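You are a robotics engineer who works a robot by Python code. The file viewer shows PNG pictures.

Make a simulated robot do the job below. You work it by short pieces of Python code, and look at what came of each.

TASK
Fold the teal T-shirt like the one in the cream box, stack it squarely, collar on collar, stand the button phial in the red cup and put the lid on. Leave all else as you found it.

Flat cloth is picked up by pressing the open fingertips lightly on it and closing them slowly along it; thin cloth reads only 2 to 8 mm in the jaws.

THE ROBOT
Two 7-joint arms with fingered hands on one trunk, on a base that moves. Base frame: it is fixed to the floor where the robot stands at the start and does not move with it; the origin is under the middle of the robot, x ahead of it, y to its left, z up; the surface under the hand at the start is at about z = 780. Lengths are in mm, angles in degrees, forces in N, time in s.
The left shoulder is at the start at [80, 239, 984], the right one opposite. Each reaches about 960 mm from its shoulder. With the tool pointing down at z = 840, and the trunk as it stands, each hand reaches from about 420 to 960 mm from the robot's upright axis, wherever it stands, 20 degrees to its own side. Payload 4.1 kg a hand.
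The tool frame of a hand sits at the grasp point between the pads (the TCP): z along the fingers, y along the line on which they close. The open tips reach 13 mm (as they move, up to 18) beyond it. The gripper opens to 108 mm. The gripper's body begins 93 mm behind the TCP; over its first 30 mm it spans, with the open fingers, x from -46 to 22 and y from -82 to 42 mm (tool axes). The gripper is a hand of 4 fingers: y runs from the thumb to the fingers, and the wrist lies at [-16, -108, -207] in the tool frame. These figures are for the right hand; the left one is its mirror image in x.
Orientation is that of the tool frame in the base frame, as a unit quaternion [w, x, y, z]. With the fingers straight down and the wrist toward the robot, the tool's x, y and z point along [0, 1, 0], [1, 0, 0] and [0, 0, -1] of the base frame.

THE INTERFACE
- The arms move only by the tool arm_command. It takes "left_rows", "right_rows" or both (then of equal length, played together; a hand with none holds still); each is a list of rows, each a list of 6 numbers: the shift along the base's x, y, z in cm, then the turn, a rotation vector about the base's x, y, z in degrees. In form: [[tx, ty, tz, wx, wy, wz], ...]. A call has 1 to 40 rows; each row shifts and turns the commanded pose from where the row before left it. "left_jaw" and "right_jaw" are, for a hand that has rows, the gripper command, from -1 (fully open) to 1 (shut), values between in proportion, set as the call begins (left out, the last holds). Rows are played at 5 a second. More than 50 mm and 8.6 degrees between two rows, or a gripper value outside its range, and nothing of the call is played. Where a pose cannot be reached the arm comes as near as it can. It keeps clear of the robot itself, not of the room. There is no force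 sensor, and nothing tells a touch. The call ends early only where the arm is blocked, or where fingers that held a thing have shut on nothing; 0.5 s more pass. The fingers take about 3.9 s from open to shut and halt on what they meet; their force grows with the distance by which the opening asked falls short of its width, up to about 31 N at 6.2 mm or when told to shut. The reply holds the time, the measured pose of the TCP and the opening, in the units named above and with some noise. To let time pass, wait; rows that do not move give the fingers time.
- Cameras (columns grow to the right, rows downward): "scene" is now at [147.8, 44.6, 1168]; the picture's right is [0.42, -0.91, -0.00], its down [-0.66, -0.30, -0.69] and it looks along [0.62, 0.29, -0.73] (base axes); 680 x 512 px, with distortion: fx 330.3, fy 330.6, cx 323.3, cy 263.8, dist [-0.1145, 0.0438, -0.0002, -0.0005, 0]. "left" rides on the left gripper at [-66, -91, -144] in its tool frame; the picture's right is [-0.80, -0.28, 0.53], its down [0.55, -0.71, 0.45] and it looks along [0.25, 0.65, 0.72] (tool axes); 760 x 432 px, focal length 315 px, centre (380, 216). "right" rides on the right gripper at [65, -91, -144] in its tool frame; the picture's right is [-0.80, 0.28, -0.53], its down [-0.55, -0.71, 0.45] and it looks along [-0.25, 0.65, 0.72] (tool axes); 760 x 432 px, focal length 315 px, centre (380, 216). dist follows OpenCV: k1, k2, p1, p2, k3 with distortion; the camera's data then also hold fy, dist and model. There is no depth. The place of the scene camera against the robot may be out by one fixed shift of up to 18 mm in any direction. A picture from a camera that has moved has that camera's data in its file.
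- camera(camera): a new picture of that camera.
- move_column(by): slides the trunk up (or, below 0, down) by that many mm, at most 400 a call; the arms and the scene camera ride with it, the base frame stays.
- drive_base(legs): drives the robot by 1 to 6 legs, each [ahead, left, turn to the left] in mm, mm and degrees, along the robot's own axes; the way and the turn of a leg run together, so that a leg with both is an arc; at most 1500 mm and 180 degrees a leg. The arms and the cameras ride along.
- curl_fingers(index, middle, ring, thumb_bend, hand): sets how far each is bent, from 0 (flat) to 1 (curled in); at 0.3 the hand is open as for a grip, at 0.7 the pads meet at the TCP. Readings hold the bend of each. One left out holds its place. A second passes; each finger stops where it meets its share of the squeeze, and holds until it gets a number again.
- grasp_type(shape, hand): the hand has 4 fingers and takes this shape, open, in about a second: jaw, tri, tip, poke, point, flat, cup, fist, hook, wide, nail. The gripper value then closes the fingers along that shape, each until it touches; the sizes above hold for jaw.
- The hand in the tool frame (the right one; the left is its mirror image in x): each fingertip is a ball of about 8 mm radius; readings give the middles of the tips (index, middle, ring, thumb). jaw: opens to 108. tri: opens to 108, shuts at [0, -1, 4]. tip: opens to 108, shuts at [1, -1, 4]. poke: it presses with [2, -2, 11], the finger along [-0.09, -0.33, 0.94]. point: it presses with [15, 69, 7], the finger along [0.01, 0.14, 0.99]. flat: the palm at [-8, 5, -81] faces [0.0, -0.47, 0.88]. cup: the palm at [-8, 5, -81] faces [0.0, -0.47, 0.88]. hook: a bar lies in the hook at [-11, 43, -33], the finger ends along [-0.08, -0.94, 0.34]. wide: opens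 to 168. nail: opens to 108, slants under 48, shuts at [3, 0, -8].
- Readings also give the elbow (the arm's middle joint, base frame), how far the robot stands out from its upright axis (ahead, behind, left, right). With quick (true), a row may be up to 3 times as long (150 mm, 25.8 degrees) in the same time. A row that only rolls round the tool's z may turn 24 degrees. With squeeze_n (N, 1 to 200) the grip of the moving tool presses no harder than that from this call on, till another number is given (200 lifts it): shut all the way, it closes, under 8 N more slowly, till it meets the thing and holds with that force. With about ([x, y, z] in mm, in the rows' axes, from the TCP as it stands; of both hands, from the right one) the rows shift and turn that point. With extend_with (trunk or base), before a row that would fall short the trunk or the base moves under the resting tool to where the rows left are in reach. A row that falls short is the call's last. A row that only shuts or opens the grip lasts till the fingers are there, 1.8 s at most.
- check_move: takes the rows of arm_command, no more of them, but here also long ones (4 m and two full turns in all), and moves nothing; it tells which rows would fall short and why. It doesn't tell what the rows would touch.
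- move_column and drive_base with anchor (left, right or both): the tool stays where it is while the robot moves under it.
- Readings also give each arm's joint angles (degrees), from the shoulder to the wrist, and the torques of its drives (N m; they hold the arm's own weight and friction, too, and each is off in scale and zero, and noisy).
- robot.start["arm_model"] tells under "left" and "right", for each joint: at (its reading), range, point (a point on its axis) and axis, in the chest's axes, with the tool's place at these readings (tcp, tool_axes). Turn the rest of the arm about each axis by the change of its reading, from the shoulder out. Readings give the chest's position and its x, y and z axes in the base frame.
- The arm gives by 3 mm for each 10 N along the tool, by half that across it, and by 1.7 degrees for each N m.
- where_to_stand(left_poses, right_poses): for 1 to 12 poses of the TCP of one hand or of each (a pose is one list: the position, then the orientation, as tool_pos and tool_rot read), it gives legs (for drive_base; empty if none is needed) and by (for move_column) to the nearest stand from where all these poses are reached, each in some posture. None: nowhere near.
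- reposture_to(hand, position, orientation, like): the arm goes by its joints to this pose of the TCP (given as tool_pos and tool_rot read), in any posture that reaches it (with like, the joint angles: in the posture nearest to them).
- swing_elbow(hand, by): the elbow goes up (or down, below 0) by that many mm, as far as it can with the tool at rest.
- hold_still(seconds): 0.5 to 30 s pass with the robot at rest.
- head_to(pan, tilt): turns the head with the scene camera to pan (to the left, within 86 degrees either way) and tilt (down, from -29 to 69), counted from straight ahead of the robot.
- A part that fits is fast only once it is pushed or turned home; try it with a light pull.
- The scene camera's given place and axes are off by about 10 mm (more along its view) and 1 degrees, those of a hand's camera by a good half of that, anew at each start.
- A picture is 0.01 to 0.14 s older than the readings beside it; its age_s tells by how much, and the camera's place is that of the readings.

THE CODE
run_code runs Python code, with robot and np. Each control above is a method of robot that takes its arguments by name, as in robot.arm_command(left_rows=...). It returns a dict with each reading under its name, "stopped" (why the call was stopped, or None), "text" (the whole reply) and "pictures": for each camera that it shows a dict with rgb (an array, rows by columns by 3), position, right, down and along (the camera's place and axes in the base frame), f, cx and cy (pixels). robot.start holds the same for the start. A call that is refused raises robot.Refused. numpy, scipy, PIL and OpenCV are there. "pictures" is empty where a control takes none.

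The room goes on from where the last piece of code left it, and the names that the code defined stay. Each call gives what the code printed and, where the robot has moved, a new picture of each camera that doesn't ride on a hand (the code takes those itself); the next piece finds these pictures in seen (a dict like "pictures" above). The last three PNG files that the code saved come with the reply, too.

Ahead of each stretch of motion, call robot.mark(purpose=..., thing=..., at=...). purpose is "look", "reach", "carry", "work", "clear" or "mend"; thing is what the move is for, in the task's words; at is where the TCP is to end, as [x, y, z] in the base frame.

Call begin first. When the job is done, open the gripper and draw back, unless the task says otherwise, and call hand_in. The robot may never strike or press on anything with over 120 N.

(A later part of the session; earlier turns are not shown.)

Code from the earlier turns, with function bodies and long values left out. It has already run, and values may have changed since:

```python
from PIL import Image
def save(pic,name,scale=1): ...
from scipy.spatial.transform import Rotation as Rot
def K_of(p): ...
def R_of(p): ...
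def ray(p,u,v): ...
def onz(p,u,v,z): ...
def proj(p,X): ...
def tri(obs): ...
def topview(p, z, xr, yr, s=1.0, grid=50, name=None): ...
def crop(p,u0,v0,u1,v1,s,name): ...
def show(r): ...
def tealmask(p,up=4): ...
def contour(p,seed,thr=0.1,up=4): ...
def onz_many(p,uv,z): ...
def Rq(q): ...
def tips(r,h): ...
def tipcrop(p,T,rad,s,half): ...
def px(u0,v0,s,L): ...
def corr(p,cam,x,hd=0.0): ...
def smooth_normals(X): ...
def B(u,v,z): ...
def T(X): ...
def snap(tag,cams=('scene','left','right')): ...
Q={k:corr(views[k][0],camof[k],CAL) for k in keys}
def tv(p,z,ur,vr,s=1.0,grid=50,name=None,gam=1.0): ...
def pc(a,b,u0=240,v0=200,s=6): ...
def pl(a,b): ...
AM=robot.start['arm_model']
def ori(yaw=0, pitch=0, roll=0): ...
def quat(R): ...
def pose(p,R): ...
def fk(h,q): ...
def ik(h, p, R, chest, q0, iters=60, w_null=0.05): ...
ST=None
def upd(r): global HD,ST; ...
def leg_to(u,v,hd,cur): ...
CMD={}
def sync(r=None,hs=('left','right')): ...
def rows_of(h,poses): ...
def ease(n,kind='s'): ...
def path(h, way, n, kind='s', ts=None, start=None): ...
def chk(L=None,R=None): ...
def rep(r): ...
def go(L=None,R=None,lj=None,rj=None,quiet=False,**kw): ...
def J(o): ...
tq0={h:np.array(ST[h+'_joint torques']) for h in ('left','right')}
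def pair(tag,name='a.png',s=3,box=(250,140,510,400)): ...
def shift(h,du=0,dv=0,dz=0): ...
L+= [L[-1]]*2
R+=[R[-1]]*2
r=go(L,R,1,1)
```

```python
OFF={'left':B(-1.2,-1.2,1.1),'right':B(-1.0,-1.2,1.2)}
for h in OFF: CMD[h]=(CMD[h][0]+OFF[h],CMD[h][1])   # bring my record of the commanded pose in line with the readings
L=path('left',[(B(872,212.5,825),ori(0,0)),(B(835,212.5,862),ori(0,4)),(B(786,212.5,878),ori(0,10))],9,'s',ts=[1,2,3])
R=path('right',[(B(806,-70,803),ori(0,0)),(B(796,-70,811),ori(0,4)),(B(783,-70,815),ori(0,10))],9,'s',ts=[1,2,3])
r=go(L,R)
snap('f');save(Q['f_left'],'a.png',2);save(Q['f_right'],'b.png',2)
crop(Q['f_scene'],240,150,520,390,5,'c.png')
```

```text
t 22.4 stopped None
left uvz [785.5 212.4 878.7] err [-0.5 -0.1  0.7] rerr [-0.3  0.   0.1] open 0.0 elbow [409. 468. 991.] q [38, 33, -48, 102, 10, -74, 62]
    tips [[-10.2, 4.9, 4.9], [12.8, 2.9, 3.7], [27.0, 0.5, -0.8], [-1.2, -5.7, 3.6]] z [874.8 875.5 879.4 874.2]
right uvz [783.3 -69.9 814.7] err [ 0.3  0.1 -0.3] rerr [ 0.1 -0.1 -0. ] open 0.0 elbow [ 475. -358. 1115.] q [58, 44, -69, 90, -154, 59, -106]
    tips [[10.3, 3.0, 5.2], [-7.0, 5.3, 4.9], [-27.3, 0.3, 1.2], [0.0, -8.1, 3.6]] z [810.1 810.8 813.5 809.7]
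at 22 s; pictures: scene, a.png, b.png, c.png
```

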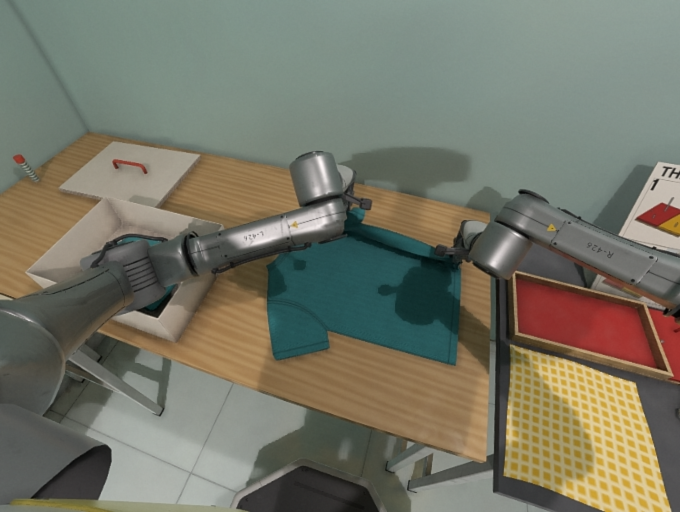

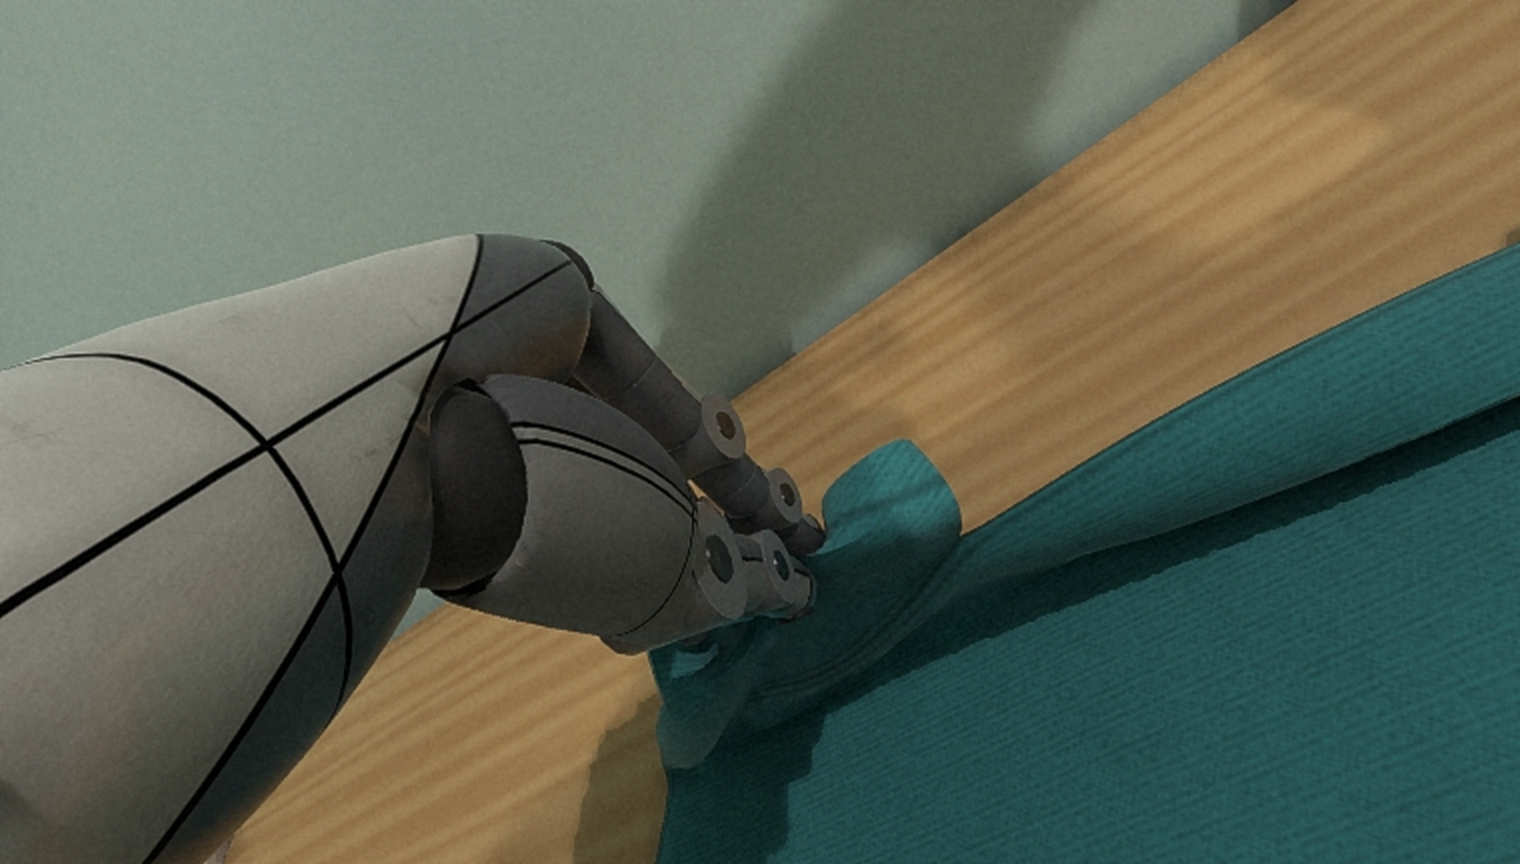

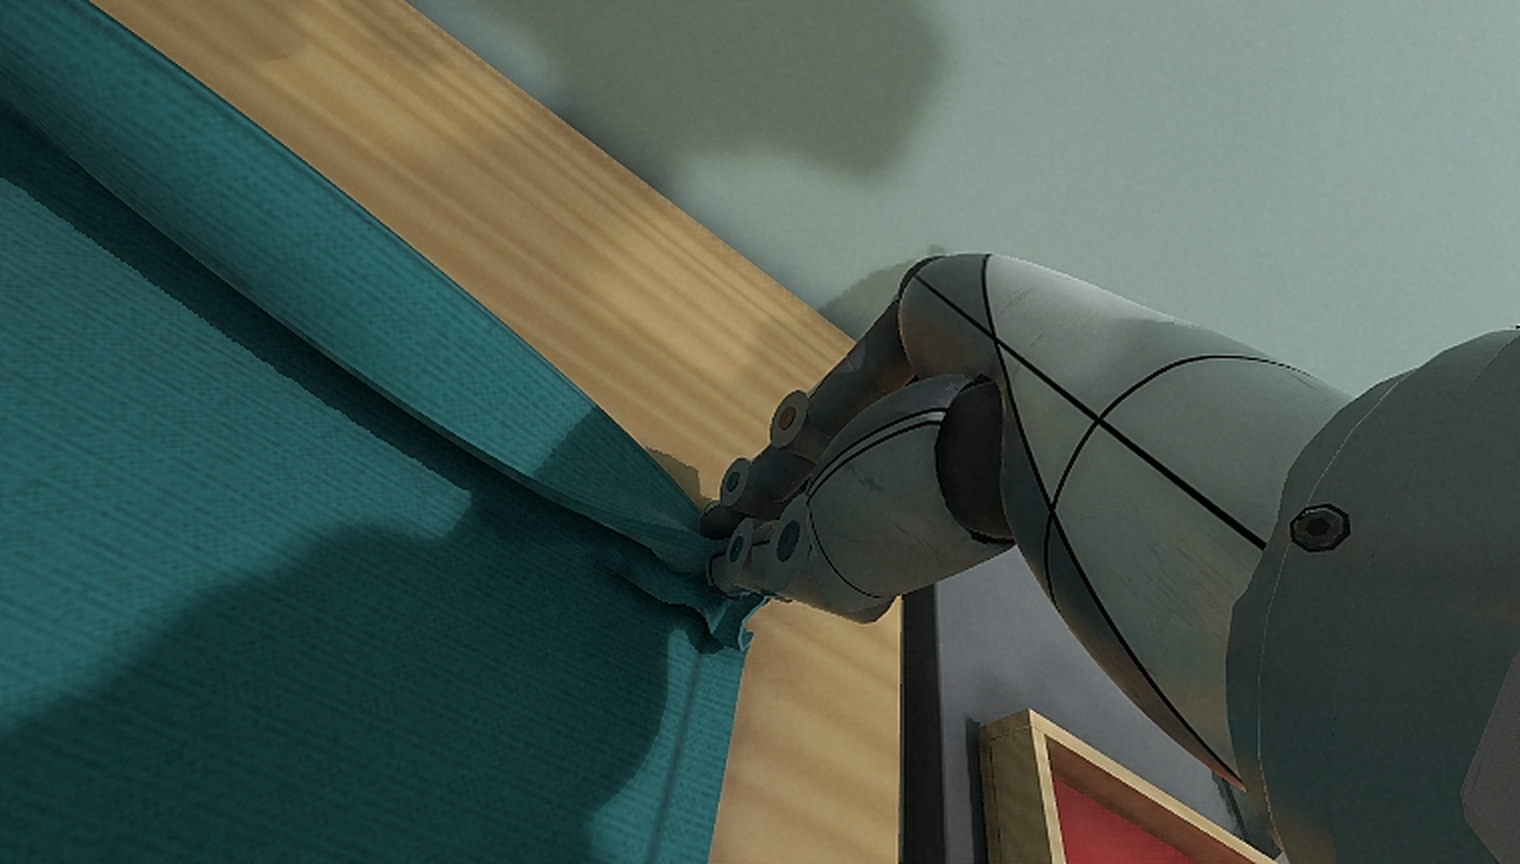

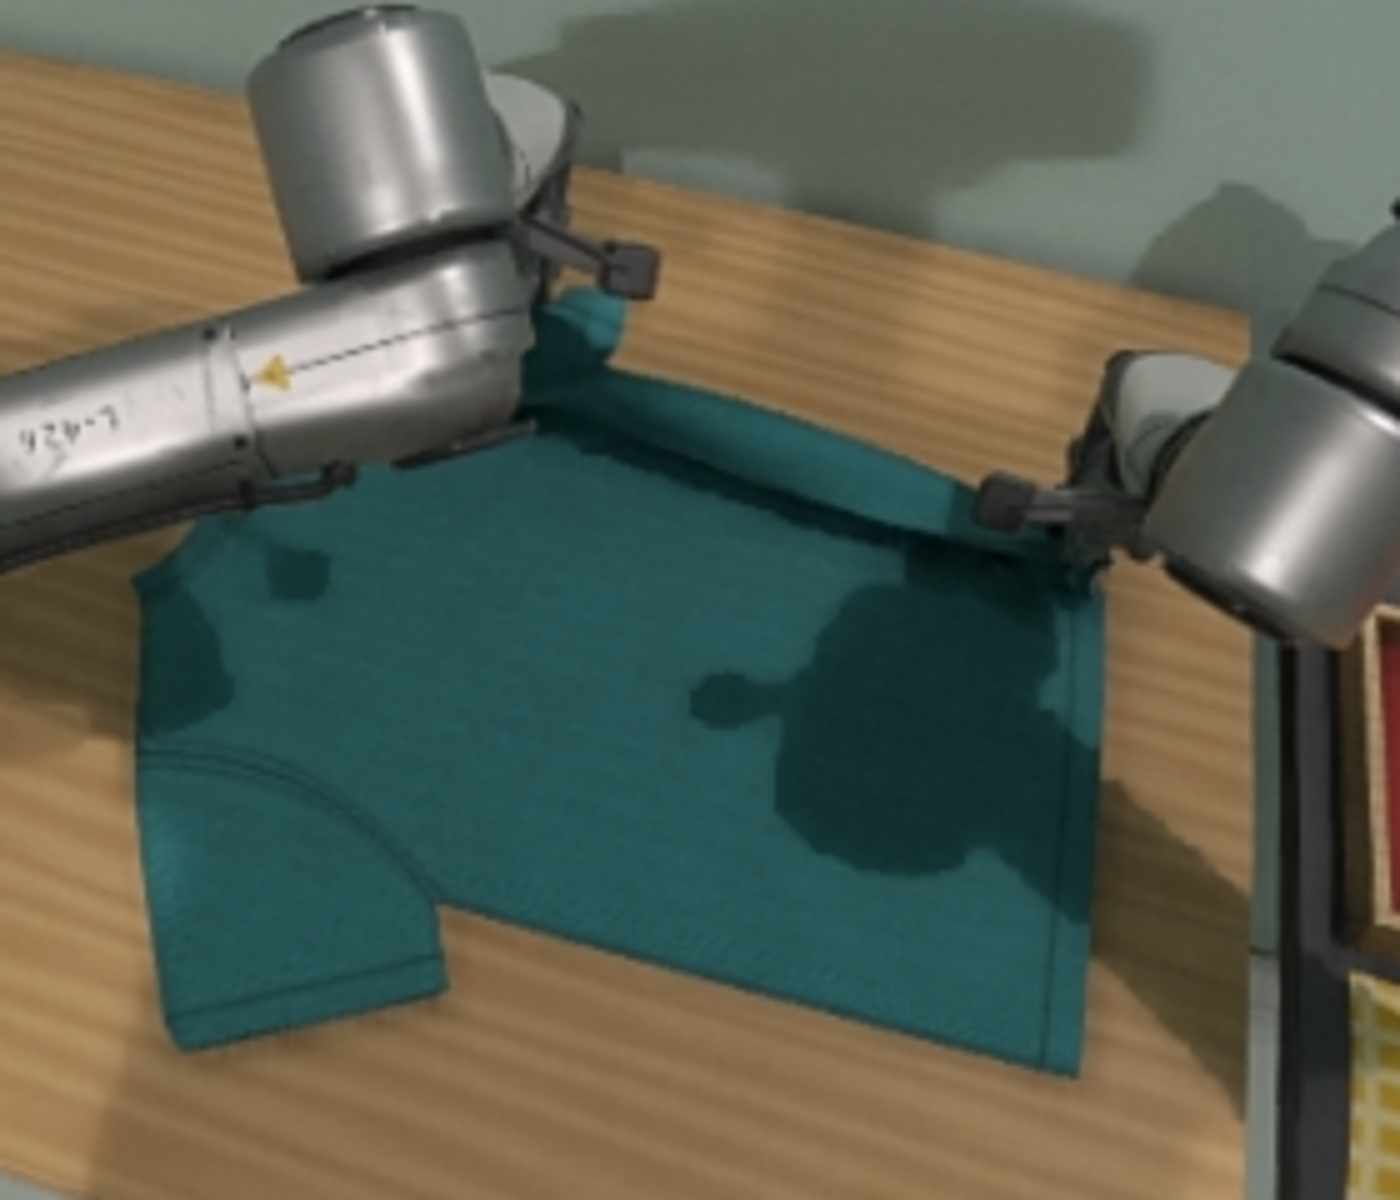

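```python
def zoom(p,box,s,name,gam=0.55):
    im=Image.fromarray(np.asarray(p['rgb']).astype(np.uint8)).crop(box); im=im.resize((int(im.width*s),int(im.height*s)),Image.BICUBIC)
    Image.fromarray((255*(np.array(im)/255.)**gam).astype(np.uint8)).save(name)
zoom(Q['f_right'],(240,190,440,360),7,'a.png',0.5)
zoom(Q['f_left'],(300,190,560,420),5,'b.png',0.5)
tv(Q['f_scene'],781,(400,1000),(-150,450),2,name='c.png',gam=0.7)
```

```text
at 22 s; pictures: a.png, b.png, c.png
```

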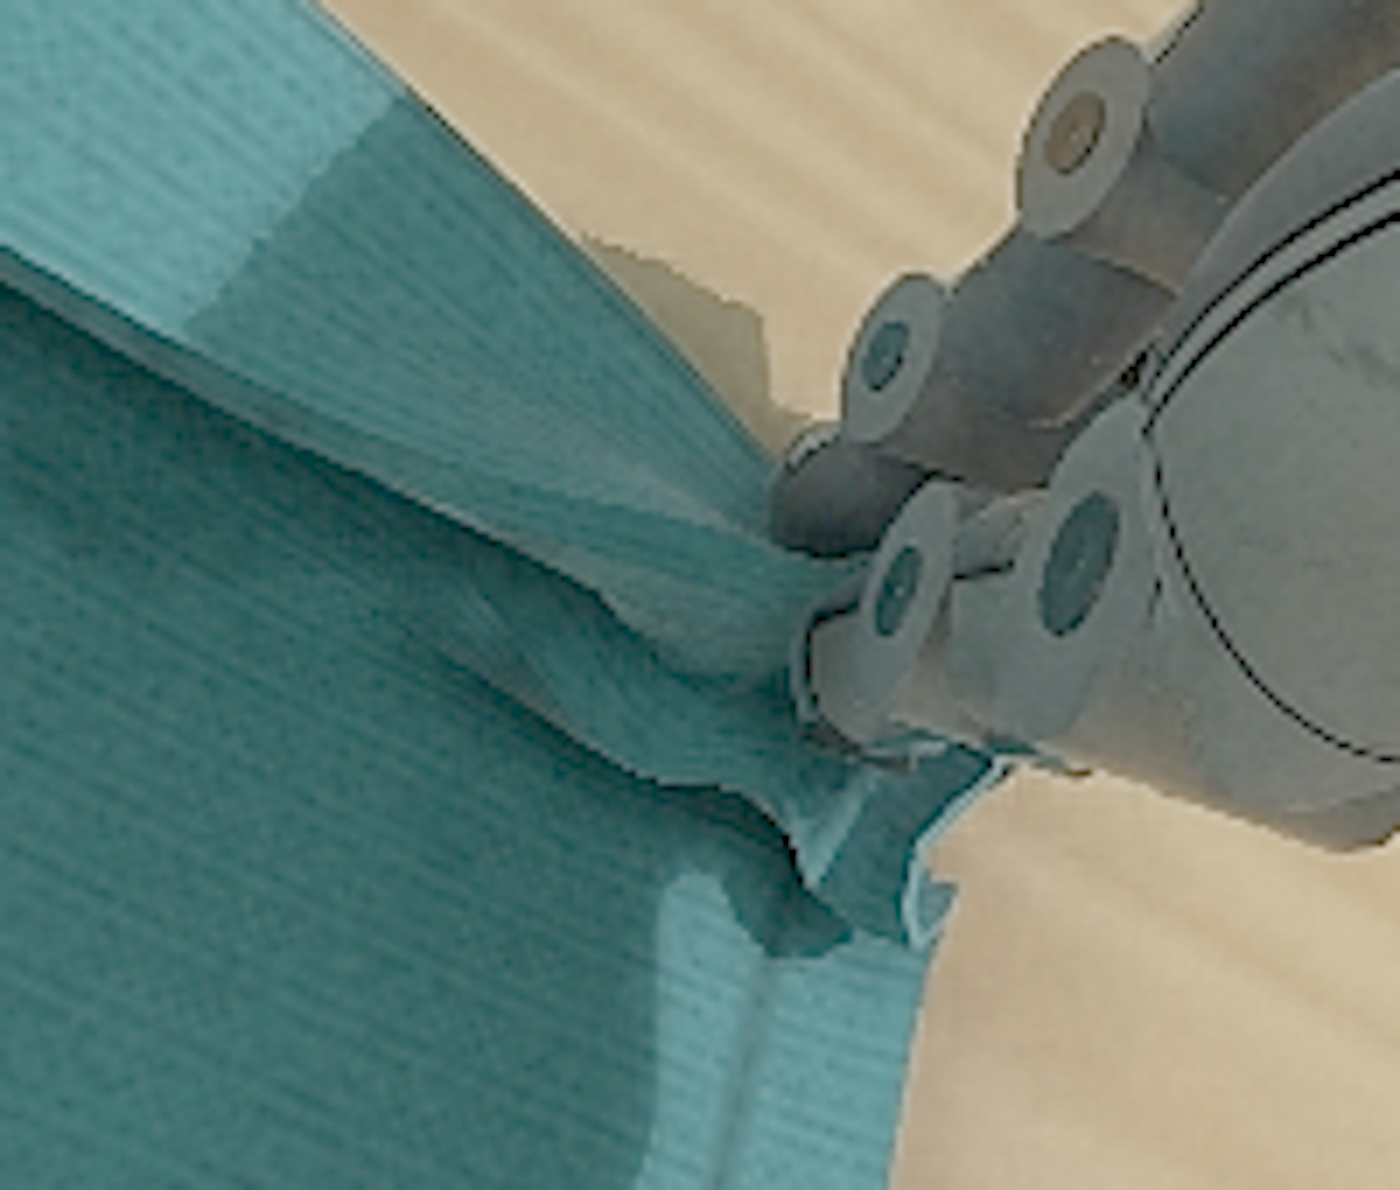

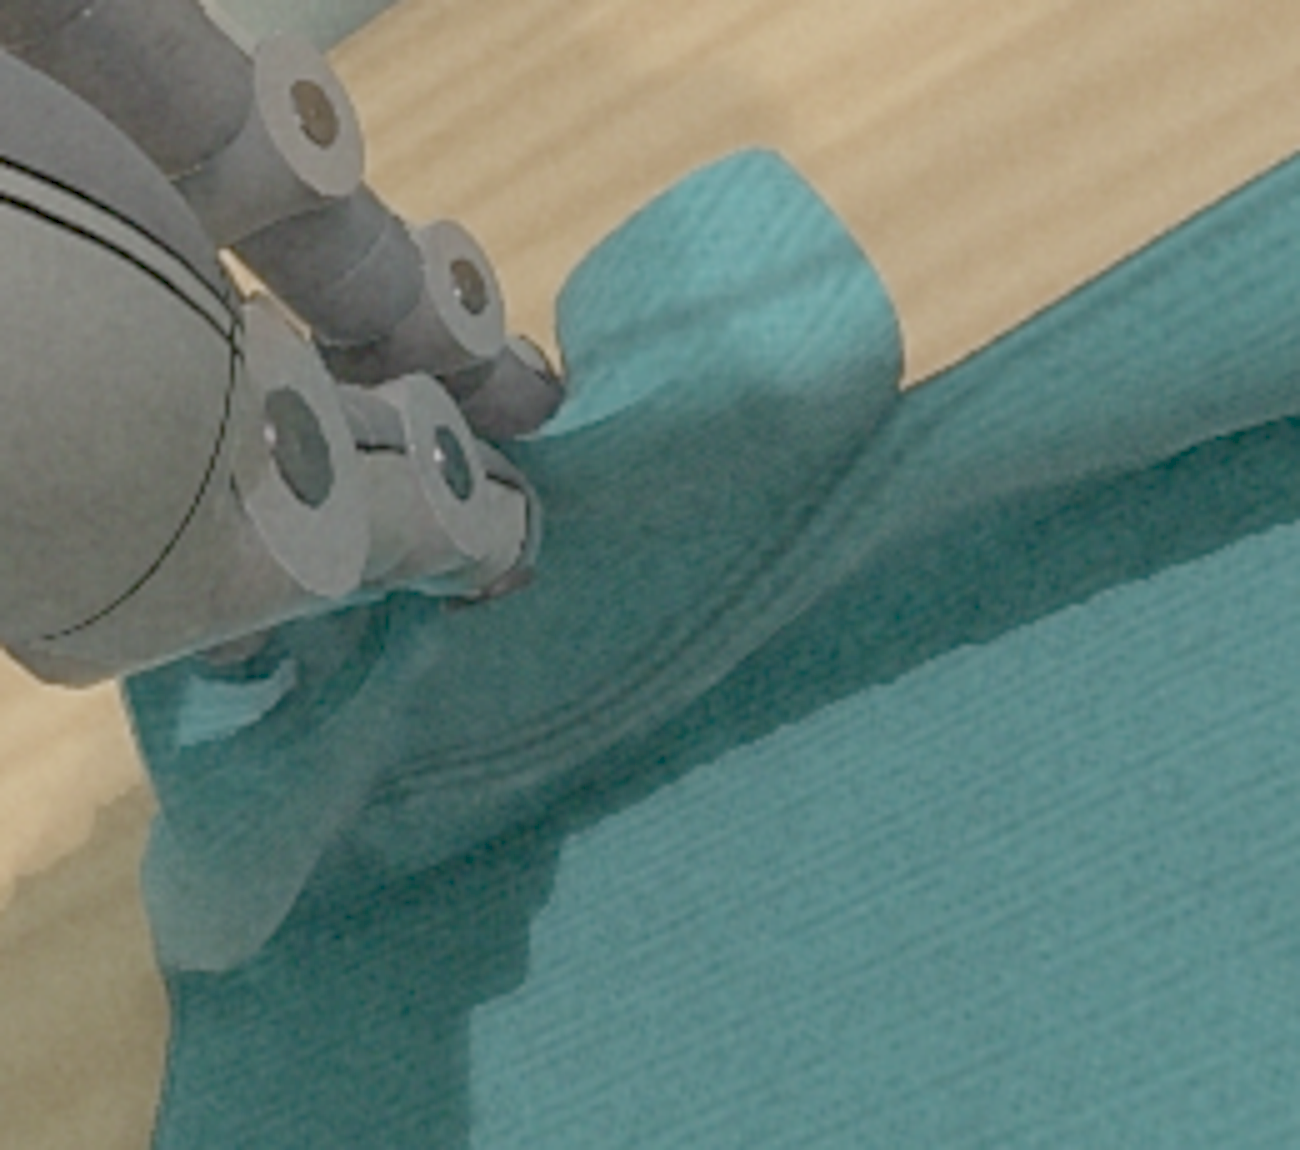

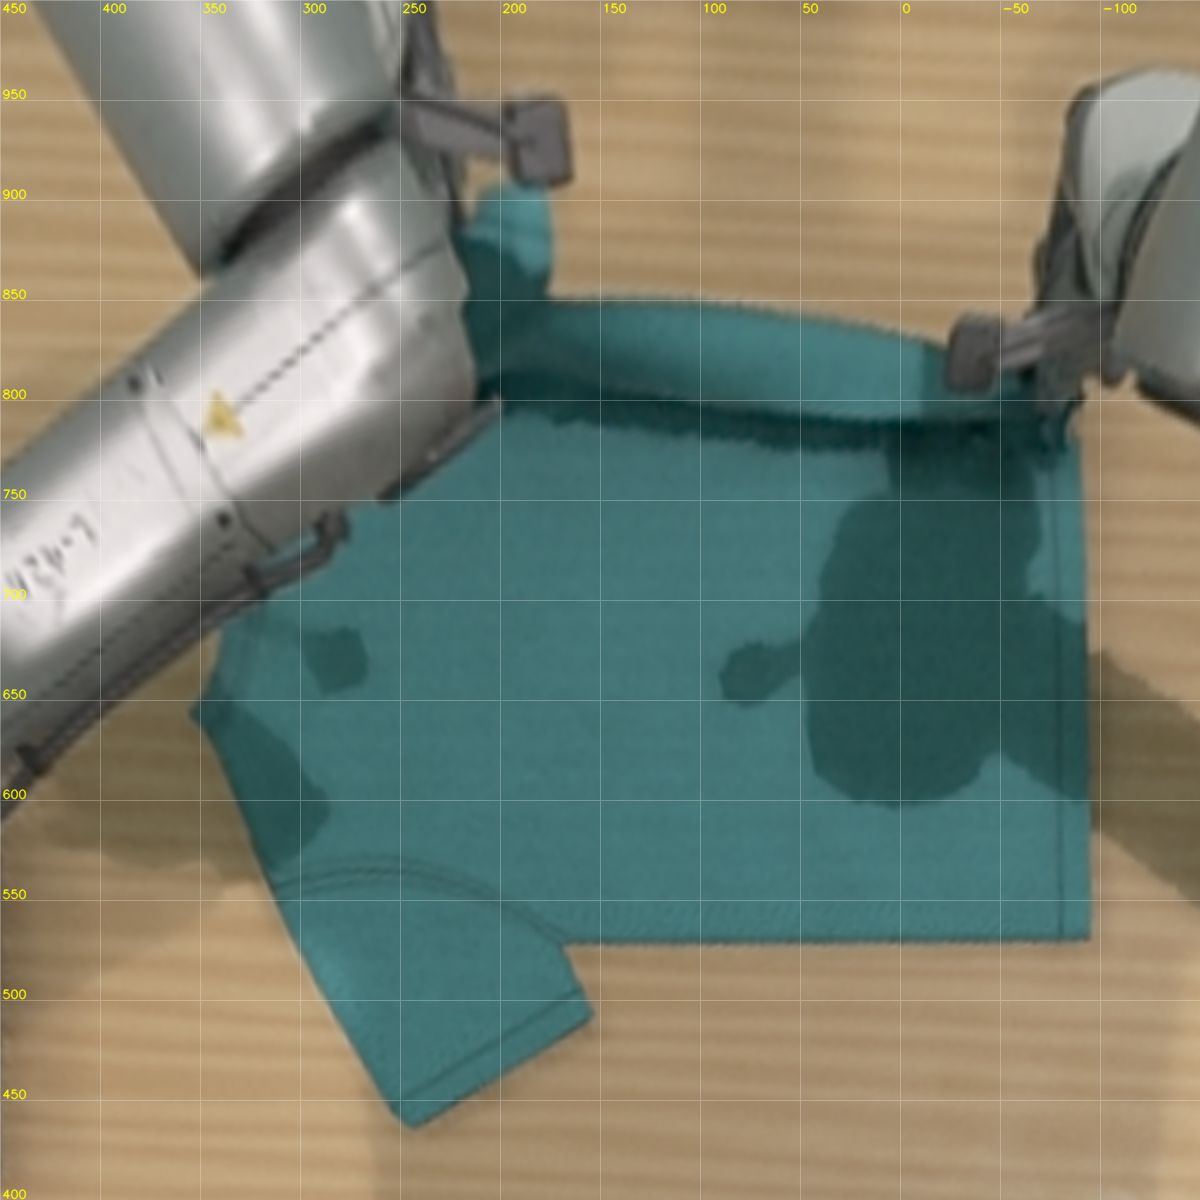

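```python
L=path('left',[(B(752,216,900),ori(0,22))],6,'s')
R=path('right',[(B(768,-76,842),ori(0,22))],6,'s')
r=go(L,R)
snap('f');zoom(Q['f_left'],(200,60,760,432),2.5,'a.png',0.6);zoom(Q['f_right'],(0,0,560,432),2.5,'b.png',0.6)
tv(Q['f_scene'],781,(400,1000),(-150,450),2,name='c.png',gam=0.7)
```

```text
t 24.2 stopped None
left uvz [751.8 217.  900.3] err [-0.2  1.   0.3] rerr [-0.1  0.  -0. ] open 0.0 elbow [367. 487. 967.] q [31, 35, -49, 111, -6, -72, 66]
    tips [[-10.2, 4.9, 4.9], [12.8, 2.9, 3.7], [27.0, 0.5, -0.8], [-1.2, -5.7, 3.6]] z [897.6 897.9 901.2 894.8]
right uvz [767.2 -75.9 841.9] err [-0.8  0.1 -0.1] rerr [ 0.1 -0.1  0. ] open 0.0 elbow [ 545. -219. 1305.] q [98, 31, -131, 100, -164, 60, -39]
    tips [[10.1, 4.6, 4.9], [-7.0, 5.3, 4.9], [-27.3, 0.3, 1.2], [0.0, -8.1, 3.6]] z [839.1 839.3 840.8 835.5]
at 24 s; pictures: scene, a.png, b.png, c.png
```

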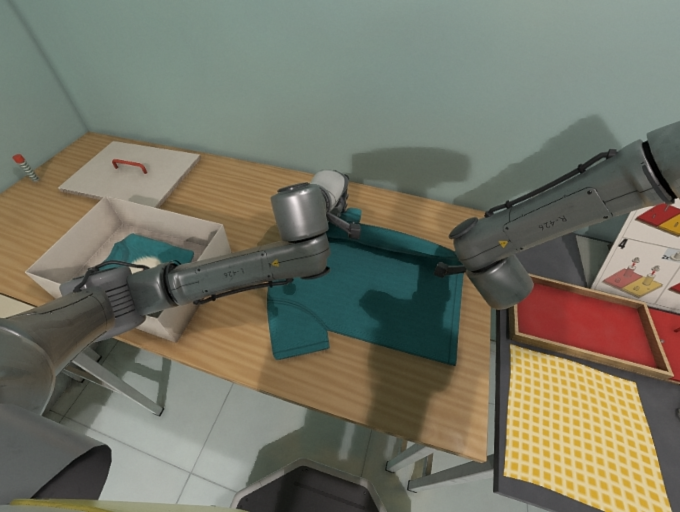

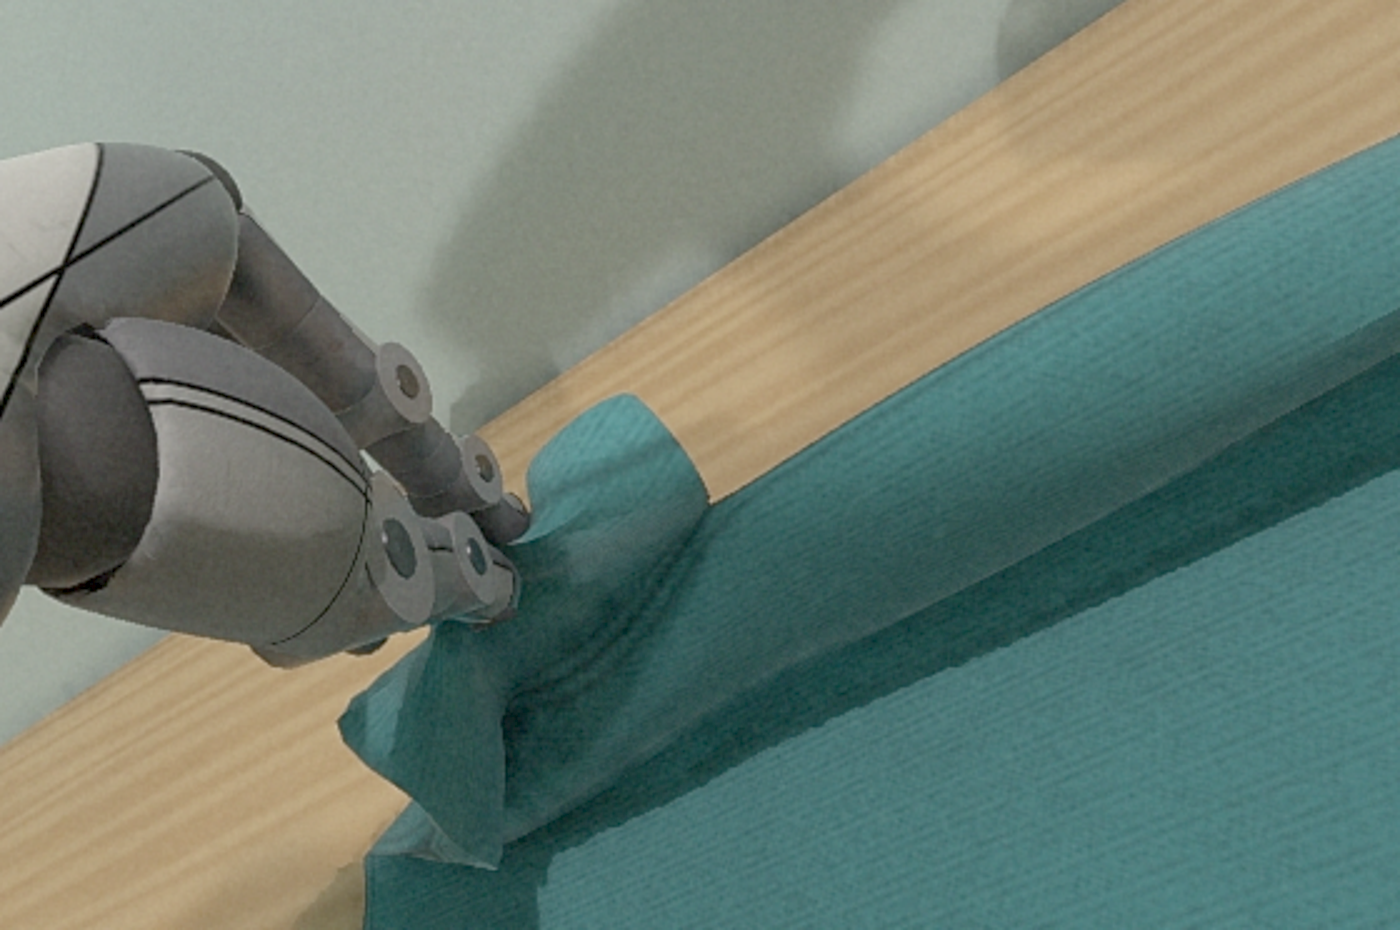

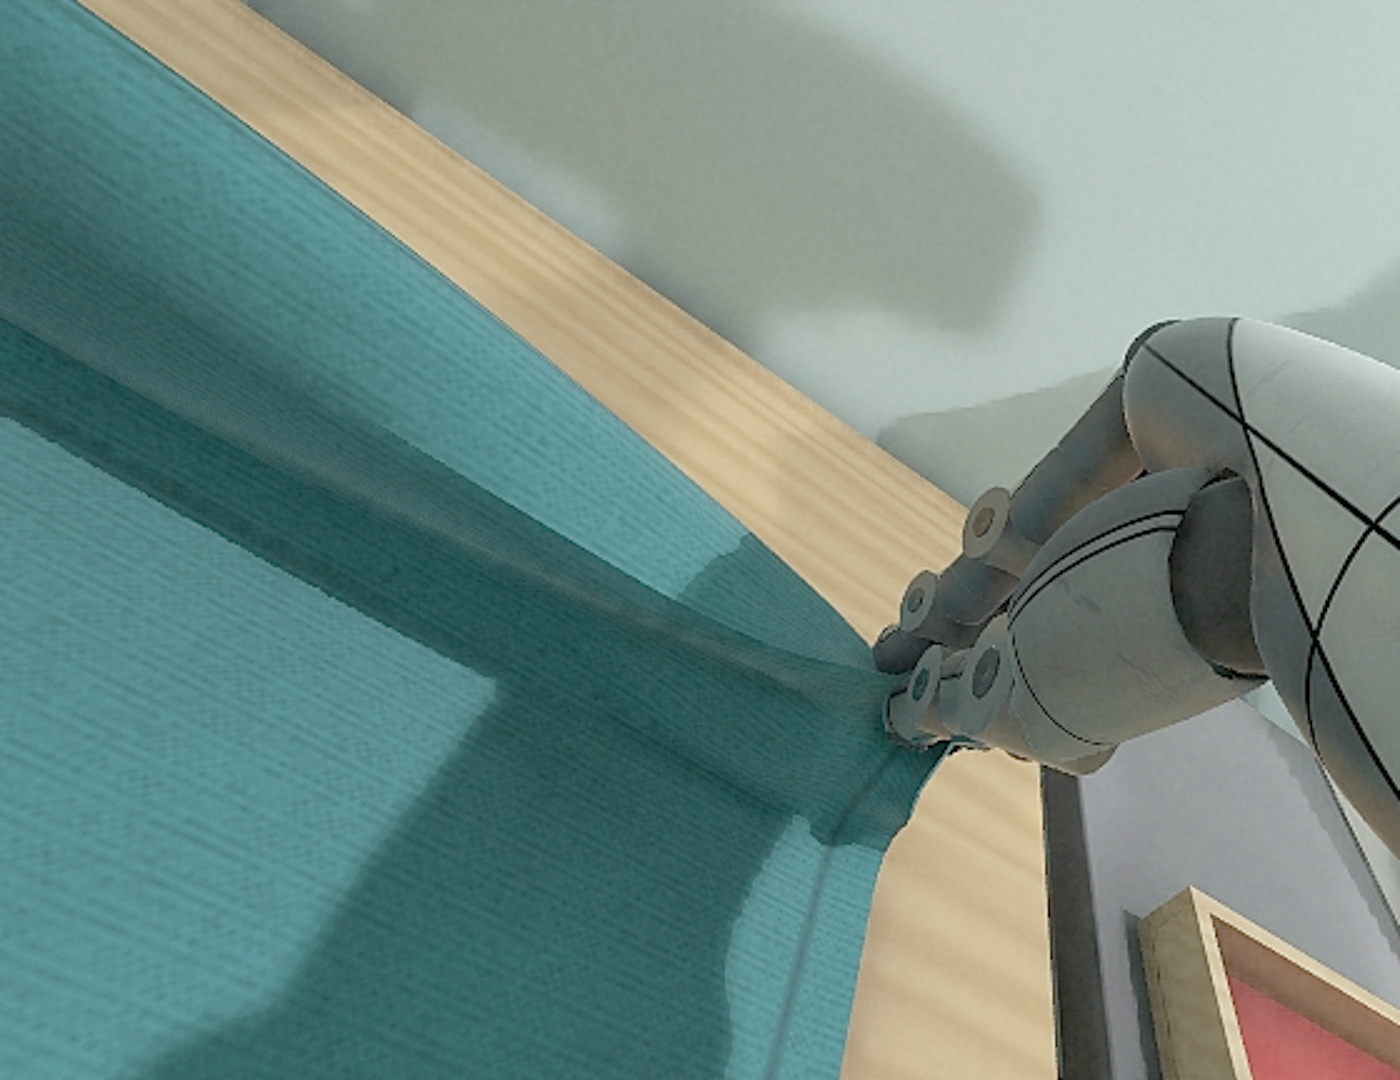

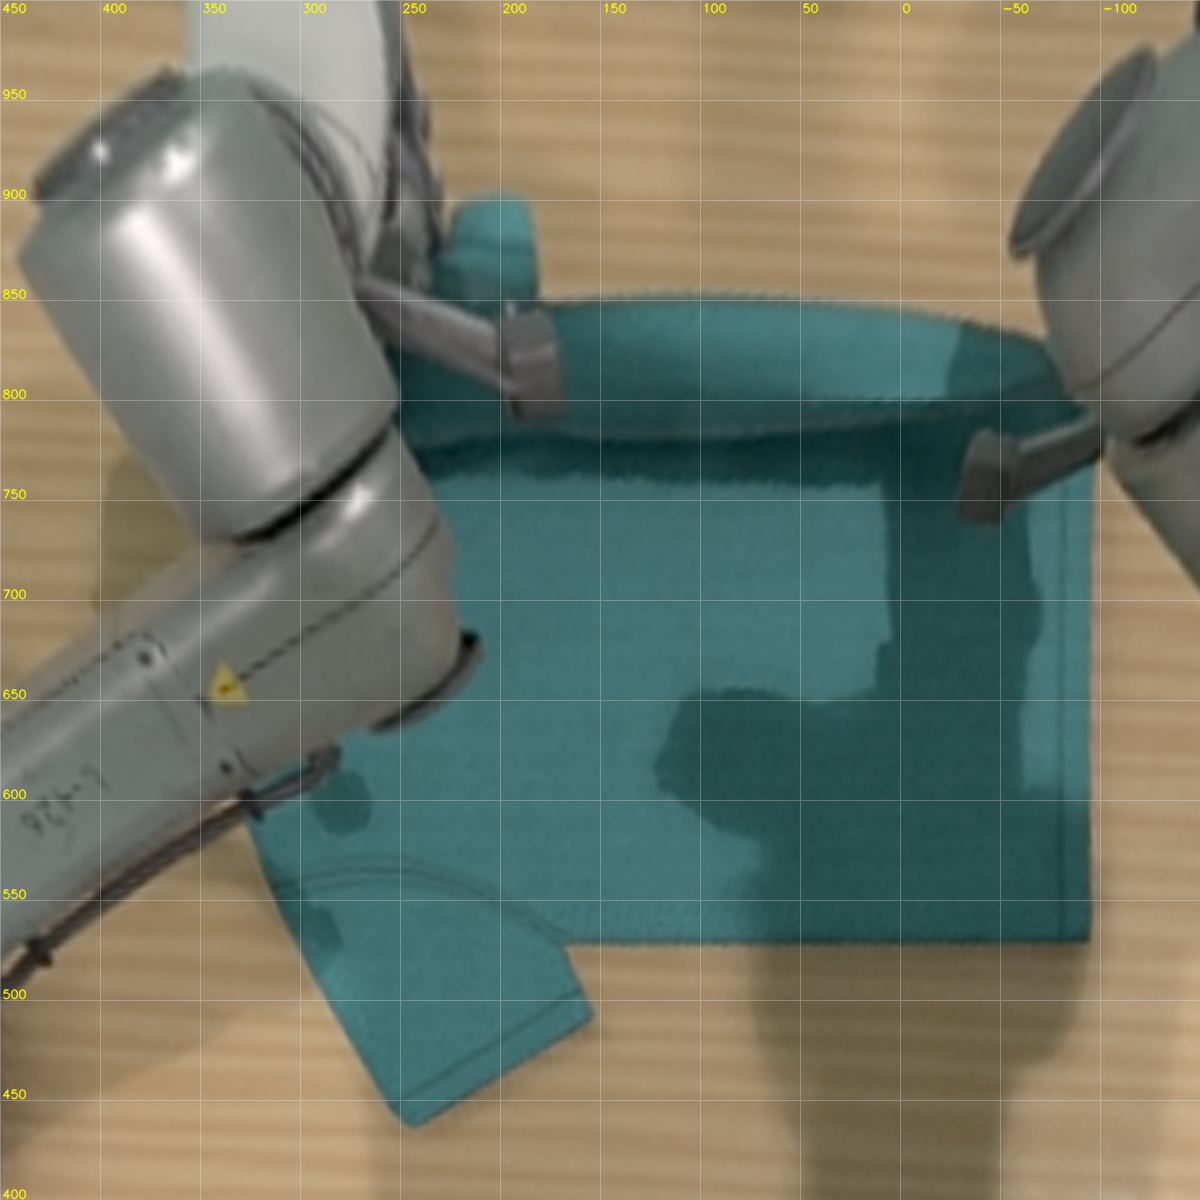

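```python
def curve_tri(pa,uva,pb,uvb):
    # for each point of a, the best match on polyline b
    uvb=np.array(uvb,float); t=np.linspace(0,len(uvb)-1,200)
    ub=np.stack([np.interp(t,np.arange(len(uvb)),uvb[:,i]) for i in range(2)],1)
    for a in uva:
        res=[tri([(pa,*a),(pb,*b)]) for b in ub]; 
        e=[np.linalg.norm(np.cross(X-ray(pa,*a)[0],ray(pa,*a)[1])) for X,_ in res]
        i=int(np.argmin(e)); print(T(res[i][0]),round(e[i],1))
Sx=Q['f_scene']
edgeS=proj(Sx,[B(u,v,781) for u,v in [(849,181),(852,140),(853,100),(851,50),(845,0),(838,-30),(826,-70)]])
print('edge, right cam'); curve_tri(Q['f_right'],[(a/2.5,b/2.5) for a,b in [(80,0),(300,160),(500,322),(700,493),(800,580),(870,650)]],Sx,edgeS)
print('edge, left cam'); curve_tri(Q['f_left'],[(200+a/2.5,60+b/2.5) for a,b in [(710,503),(950,360),(1150,250),(1395,137)]],Sx,edgeS)
bellyS=proj(Sx,[B(u,v,781) for u,v in [(783,230),(786,180),(782,120),(786,60),(793,10),(800,-30)]])
print('belly'); curve_tri(Q['f_right'],[(a/2.5,b/2.5) for a,b in [(5,320),(250,455),(500,580)]],Sx,bellyS)
print('pit',T(tri([(Q['f_left'],200+710/2.5,60+503/2.5),(Sx,*edgeS[0])])[0]))
L=path('left',[(B(700,216,870),ori(0,30)),(B(668,216,812),ori(0,35))],9,'s')
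R=path('right',[(B(745,-76,830),ori(0,30)),(B(728,-76,806),ori(0,35))],9,'s')
c=chk(L,R)
```

```text
edge, right cam
[763.6 117.5 868.7] 0.0
[768.7  84.7 863.6] 0.0
[777.6  47.4 852.7] 0.1
[782.9  -4.8 839.9] 0.0
[776.  -35.4 838.6] 0.0
[773.  -57.6 834.8] 1.8
edge, left cam
[737.4 164.6 891.8] 0.1
[770.1 106.4 862.7] 0.0
[773.8  60.9 857.7] 0.0
[782.5   5.5 842.7] 0.0
belly
[809.4 164.6 753.6] 0.0
[794.3  93.8 769.2] 0.1
[813.9  31.7 754.4] 0.0
pit [737.4 164.6 891.8]
left_rows 9 max step 1.82 2.48
right_rows 9 max step 0.94 2.07
right hand would fall short: row 6 (row 6: joint 3, 5 at its end (1 is at the shoulder); short by 9.0 mm and 2.0 degrees; another posture of the arm reaches the last pose; with extend_with the robot looks for a place from which the rows are in reach)
left fingertips at the last pose, as now bent (base frame): [[640.0, 296.0, 811.0], [634.0, 319.0, 811.0], [628.0, 332.0, 812.0], [630.0, 304.0, 806.0]]
right fingertips at the last pose, as now bent (base frame): [[736.0, 35.0, 804.0], [740.0, 18.0, 805.0], [736.0, -2.0, 805.0], [727.0, 25.0, 798.0]]
at 24 s; pictures: scene
```

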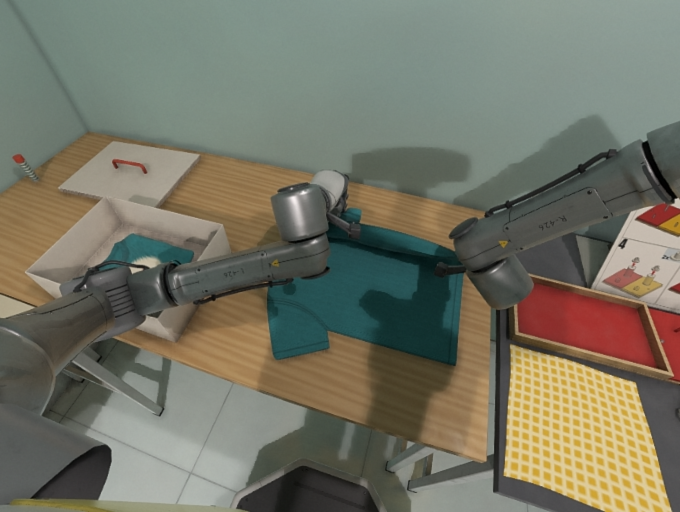

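```python
for yaw,pit in [(15,22),(20,30),(30,30),(10,15)]:
    R=path('right',[(B(742,-78,832),ori(yaw*.5,(22+pit)/2)),(B(725,-78,806),ori(yaw,pit))],9,'s')
    print(yaw,pit); c=chk(None,R)
```

```text
15 22
right_rows 9 max step 0.86 2.32
right hand would fall short: row 3, 4, 5, 6, 7, 9 (row 3: joint 3, 5 at its end (1 is at the shoulder); short by 5.0 mm and 2.0 degrees; another posture of the arm reaches the last pose; with extend_with the robot looks for a place from which the rows are in reach)
right fingertips at the last pose, as now bent (base frame): [[730.0, 33.0, 803.0], [738.0, 18.0, 803.0], [740.0, -3.0, 805.0], [723.0, 20.0, 799.0]]
20 30
right_rows 9 max step 0.86 3.33
right hand would fall short: row 2, 3, 4, 5, 6, 7, 8 (row 2: joint 3, 5 at its end (1 is at the shoulder); short by 4.0 mm and 2.0 degrees; another posture of the arm reaches the last pose; with extend_with the robot looks for a place from which the rows are in reach)
right fingertips at the last pose, as now bent (base frame): [[729.0, 33.0, 803.0], [739.0, 19.0, 804.0], [742.0, -2.0, 805.0], [724.0, 20.0, 798.0]]
30 30
right_rows 9 max step 0.86 4.81
right hand would fall short: row 2, 3, 4, 5, 6, 7, 8 (row 2: joint 3, 5 at its end (1 is at the shoulder); short by 5.0 mm and 3.0 degrees; another posture of the arm reaches the last pose; with extend_with the robot looks for a place from which the rows are in reach)
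right fingertips at the last pose, as now bent (base frame): [[727.0, 33.0, 803.0], [739.0, 21.0, 804.0], [746.0, 1.0, 805.0], [724.0, 19.0, 798.0]]
10 15
right_rows 9 max step 0.86 1.89
right hand would fall short: row 4, 5, 6, 8 (row 4: joint 3, 5 at its end (1 is at the shoulder); short by 8.0 mm and 2.0 degrees; another posture of the arm reaches the last pose; with extend_with the robot looks for a place from which the rows are in reach)
right fingertips at the last pose, as now bent (base frame): [[730.0, 33.0, 802.0], [737.0, 17.0, 802.0], [738.0, -4.0, 805.0], [722.0, 21.0, 800.0]]
at 24 s; pictures: scene
```

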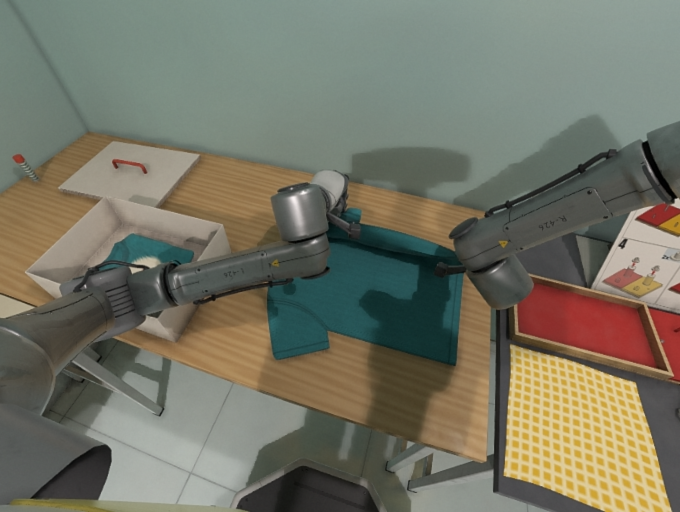

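```python
def chest_now():
    ax=np.array(ST['chest axes']); return (np.array(ST['chest position']),np.degrees(np.arctan2(ax[0][1],ax[0][0])))
def solve_free(h,p,R,chest,q,iters=15):
    Rc=Rot.from_euler('z',chest[1],degrees=True).as_matrix(); pt=Rc.T@(np.array(p)-chest[0]); Rt=Rc.T@R; q=np.array(q,float)
    for it in range(iters):
        t,Rr_,pts,axs=fk(h,q)
        e=np.r_[(pt-t)/300,Rot.from_matrix(Rt@Rr_.T).as_rotvec()]
        Jm=np.vstack([np.cross(axs,t-pts).T/300,axs.T])
        if np.abs(e).max()<1e-4: break
        dq=Jm.T@np.linalg.solve(Jm@Jm.T+1e-5*np.eye(6),e); m=np.abs(dq).max()
        q+=np.degrees(dq*min(1,0.25/m))
    return q,Jm,pts@Rc.T+chest[0]
def manifold(h,p,R,chest,q0,n=14,step=14):
    q,Jm,pts=solve_free(h,p,R,chest,q0,40); out=[(q.copy(),pts)]
    for sg in (1,-1):
        qq=q.copy(); Jq=Jm; prev=sg*np.linalg.svd(Jm)[2][-1]; lst=[]
        for i in range(n):
            nv=np.linalg.svd(Jq)[2][-1]; nv*=np.sign(nv@prev); prev=nv
            qq,Jq,pts=solve_free(h,p,R,chest,qq+nv*step); lst.append((qq.copy(),pts))
        out=out+lst if sg==1 else lst[::-1]+out
    return out
def margin(h,q):
    rg=np.array(AM[h]['range']); return np.minimum(q-rg[:,0],rg[:,1]-q).min()
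ch=chest_now(); q0=ST['right_joint angles']
for name,p,R_ in [('now',*CMD['right']),('p10',B(725,-78,806),ori(0,10)),('p0',B(725,-78,806),ori(0,0)),('p20 roll',B(725,-78,806),ori(0,20,20)),('p20 yaw30',B(725,-78,806),ori(30,20,0))]:
    print(name)
    for q,pts in manifold('right',p,R_,ch,q0,n=12,step=20)[::2]: print('  ',np.round(q).astype(int),T(pts[3]).round(),round(margin('right',q)))
```

```text
now
   [  15   -7    9  103 -182   57 -187] [ 276. -124.  871.] -18
   [  19   14  -10  102 -180   61 -160] [ 309. -248.  889.] -16
   [  29   32  -31  102 -177   64 -133] [ 364. -341.  958.] -13
   [  45   44  -55  102 -173   64 -109] [ 426. -381. 1053.] -9
   [  64   47  -81  102 -170   64  -86] [ 481. -370. 1149.] -6
   [  82   43 -107  101 -167   62  -64] [ 524. -315. 1237.] -3
   [  97   30 -131   99 -164   59  -39] [ 548. -217. 1303.] 0
   [ 107   12 -152   99 -162   55  -12] [ 541.  -92. 1326.] -5
   [ 110   -8 -171   98 -161   51   16] [ 503.   25. 1296.] -24
   [ 106  -27 -191   99 -163   48   43] [ 446.  102. 1227.] -44
   [  93  -40 -216  100 -166   47   67] [ 393.  131. 1150.] -69
   [  74  -47 -245  102 -170   47   86] [ 354.  130. 1085.] -98
   [  52  -47 -274  102 -174   47  102] [ 324.  112. 1030.] -127
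p10
   [  14   -6    8  104 -183   70 -186] [ 270. -131.  868.] -19
   [  18   15  -11  103 -175   72 -160] [ 305. -258.  890.] -11
   [  29   33  -33  102 -167   70 -135] [ 364. -348.  962.] -3
   [  45   45  -57  101 -161   66 -112] [ 427. -384. 1058.] 3
   [  64   48  -84  100 -157   61  -91] [ 482. -370. 1154.] 7
   [  83   42 -110   99 -155   55  -68] [ 525. -312. 1239.] 9
   [  98   30 -133   99 -155   49  -43] [ 548. -214. 1302.] 9
   [ 107   13 -151   99 -158   44  -15] [ 542.  -95. 1324.] -4
   [ 110   -6 -168  100 -165   42   15] [ 508.   14. 1301.] -21
   [ 108  -24 -186  102 -173   43   45] [ 457.   92. 1243.] -39
   [  98  -38 -208  104 -179   46   71] [ 402.  130. 1169.] -61
   [  80  -46 -236  106 -184   49   91] [ 359.  135. 1102.] -89
   [  58  -48 -265  106 -187   53  106] [ 327.  122. 1046.] -118
p0
   [  20    0    5   99 -181   82 -180] [ 312. -161.  882.] -17
   [  25   20  -15   97 -168   81 -156] [ 350. -276.  918.] -4
   [  37   36  -37   95 -155   74 -135] [ 402. -351.  997.] 9
   [  53   45  -63   94 -145   65 -115] [ 455. -376. 1094.] 19
   [  72   47  -90   93 -139   55  -97] [ 500. -353. 1189.] 25
   [  89   40 -116   92 -136   43  -77] [ 534. -288. 1271.] 28
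   [ 102   27 -138   92 -139   33  -52] [ 547. -191. 1325.] 9
   [ 109   13 -153   93 -150   27  -22] [ 539.  -95. 1339.] -6
   [ 111    0 -165   96 -167   27   10] [ 518.  -17. 1325.] -18
   [ 111  -13 -178  100 -183   31   41] [ 488.   50. 1291.] -31
   [ 107  -27 -195  103 -195   39   69] [ 446.  102. 1231.] -48
   [  94  -39 -220  104 -201   48   92] [ 402.  127. 1157.] -73
   [  75  -45 -249  105 -203   55  108] [ 367.  124. 1089.] -102
p20 roll
   [   8    8    3   98 -151   50 -182] [ 240. -221.  861.] -10
   [  13   27  -15   99 -154   43 -153] [ 271. -332.  904.] 10
   [  23   42  -34  100 -161   40 -125] [ 322. -401.  974.] 3
   [  37   51  -56  103 -170   40  -97] [ 377. -428. 1050.] -6
   [  54   55  -79  105 -179   43  -71] [ 431. -421. 1125.] -15
   [  71   51 -104  106 -187   48  -47] [ 483. -382. 1194.] -23
   [  87   41 -127  107 -191   55  -22] [ 528. -305. 1254.] -27
   [  97   24 -149  106 -191   62    3] [ 553. -188. 1285.] -27
   [ 101    3 -168  105 -186   69   29] [ 539.  -58. 1268.] -22
   [  98  -17 -189  104 -179   73   54] [ 490.   44. 1204.] -42
   [  85  -33 -214  103 -172   73   76] [ 427.   91. 1123.] -67
   [  66  -40 -243  102 -167   71   92] [ 374.   96. 1053.] -96
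   [  45  -41 -273  101 -163   69  107] [329.  77. 993.] -126
p20 yaw30
   [  16   26  -13   93 -137   46 -196] [ 290. -326.  908.] -24
   [  26   42  -35   94 -138   35 -171] [ 336. -401.  984.] 1
   [  39   52  -55   96 -148   29 -144] [ 385. -429. 1061.] 16
   [  53   55  -75   99 -162   27 -116] [ 427. -427. 1127.] 2
   [  67   55  -94  102 -178   30  -88] [ 465. -404. 1185.] -14
   [  81   50 -114  105 -191   36  -62] [ 502. -358. 1239.] -27
   [  93   38 -136  106 -201   46  -35] [ 536. -278. 1285.] -37
   [ 101   21 -156  106 -203   58  -10] [ 552. -162. 1302.] -39
   [ 102    0 -175  105 -199   69   14] [ 533.  -38. 1269.] -35
   [  96  -20 -197  104 -191   77   37] [ 484.   50. 1194.] -50
   [  82  -33 -224  103 -182   81   57] [ 428.   84. 1110.] -77
   [  62  -38 -253  101 -175   81   73] [ 380.   80. 1038.] -106
   [  41  -36 -283  100 -168   80   88] [337.  51. 974.] -136
at 24 s; pictures: none, as the robot has not moved
```

```python
L=path('left',[(B(708,217,875),ori(-3,25)),(B(678,218,820),ori(-6,25))],10,'s')
R=path('right',[(B(752,-78,833),ori(0,11)),(B(736,-80,811),ori(4,6))],10,'s',ts=[1,2])
c=chk(L,R)
if 'every row' in c['text']:
    r=go(L,R)
    snap('f');zoom(Q['f_left'],(200,60,760,432),2.5,'a.png',0.6);zoom(Q['f_right'],(0,0,560,432),2.5,'b.png',0.6)
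    tv(Q['f_scene'],781,(400,1000),(-150,450),2,name='c.png',gam=0.7)
```

```text
left_rows 10 max step 1.48 1.21
right_rows 10 max step 0.68 3.04
every row is in reach
left fingertips at the last pose, as now bent (base frame): [[649.0, 299.0, 818.0], [644.0, 322.0, 818.0], [641.0, 336.0, 820.0], [639.0, 308.0, 815.0]]
right fingertips at the last pose, as now bent (base frame): [[742.0, 32.0, 806.0], [747.0, 16.0, 806.0], [746.0, -5.0, 810.0], [732.0, 21.0, 806.0]]
t 26.9 stopped None
left uvz [677.4 218.5 819.8] err [-0.6  0.5 -0.2] rerr [ 0.2  0.2 -0.1] open 0.0 elbow [284. 516. 936.] q [18, 38, -54, 113, -21, -60, 72]
    tips [[-10.2, 4.9, 4.9], [12.8, 2.9, 3.7], [27.0, 0.5, -0.8], [-1.2, -5.7, 3.6]] z [817.4 817.7 820.8 814.1]
right uvz [735.6 -79.6 810.6] err [-0.4  0.4 -0.4] rerr [-0.1 -0.  -0.2] open 0.0 elbow [ 536. -272. 1289.] q [93, 38, -122, 96, -149, 43, -64]
    tips [[10.1, 4.6, 4.9], [-12.4, 4.6, 5.8], [-27.3, 0.3, 1.2], [1.2, -7.0, 4.2]] z [806.2 805.3 809.5 805.7]
at 27 s; pictures: scene, a.png, b.png, c.png
```

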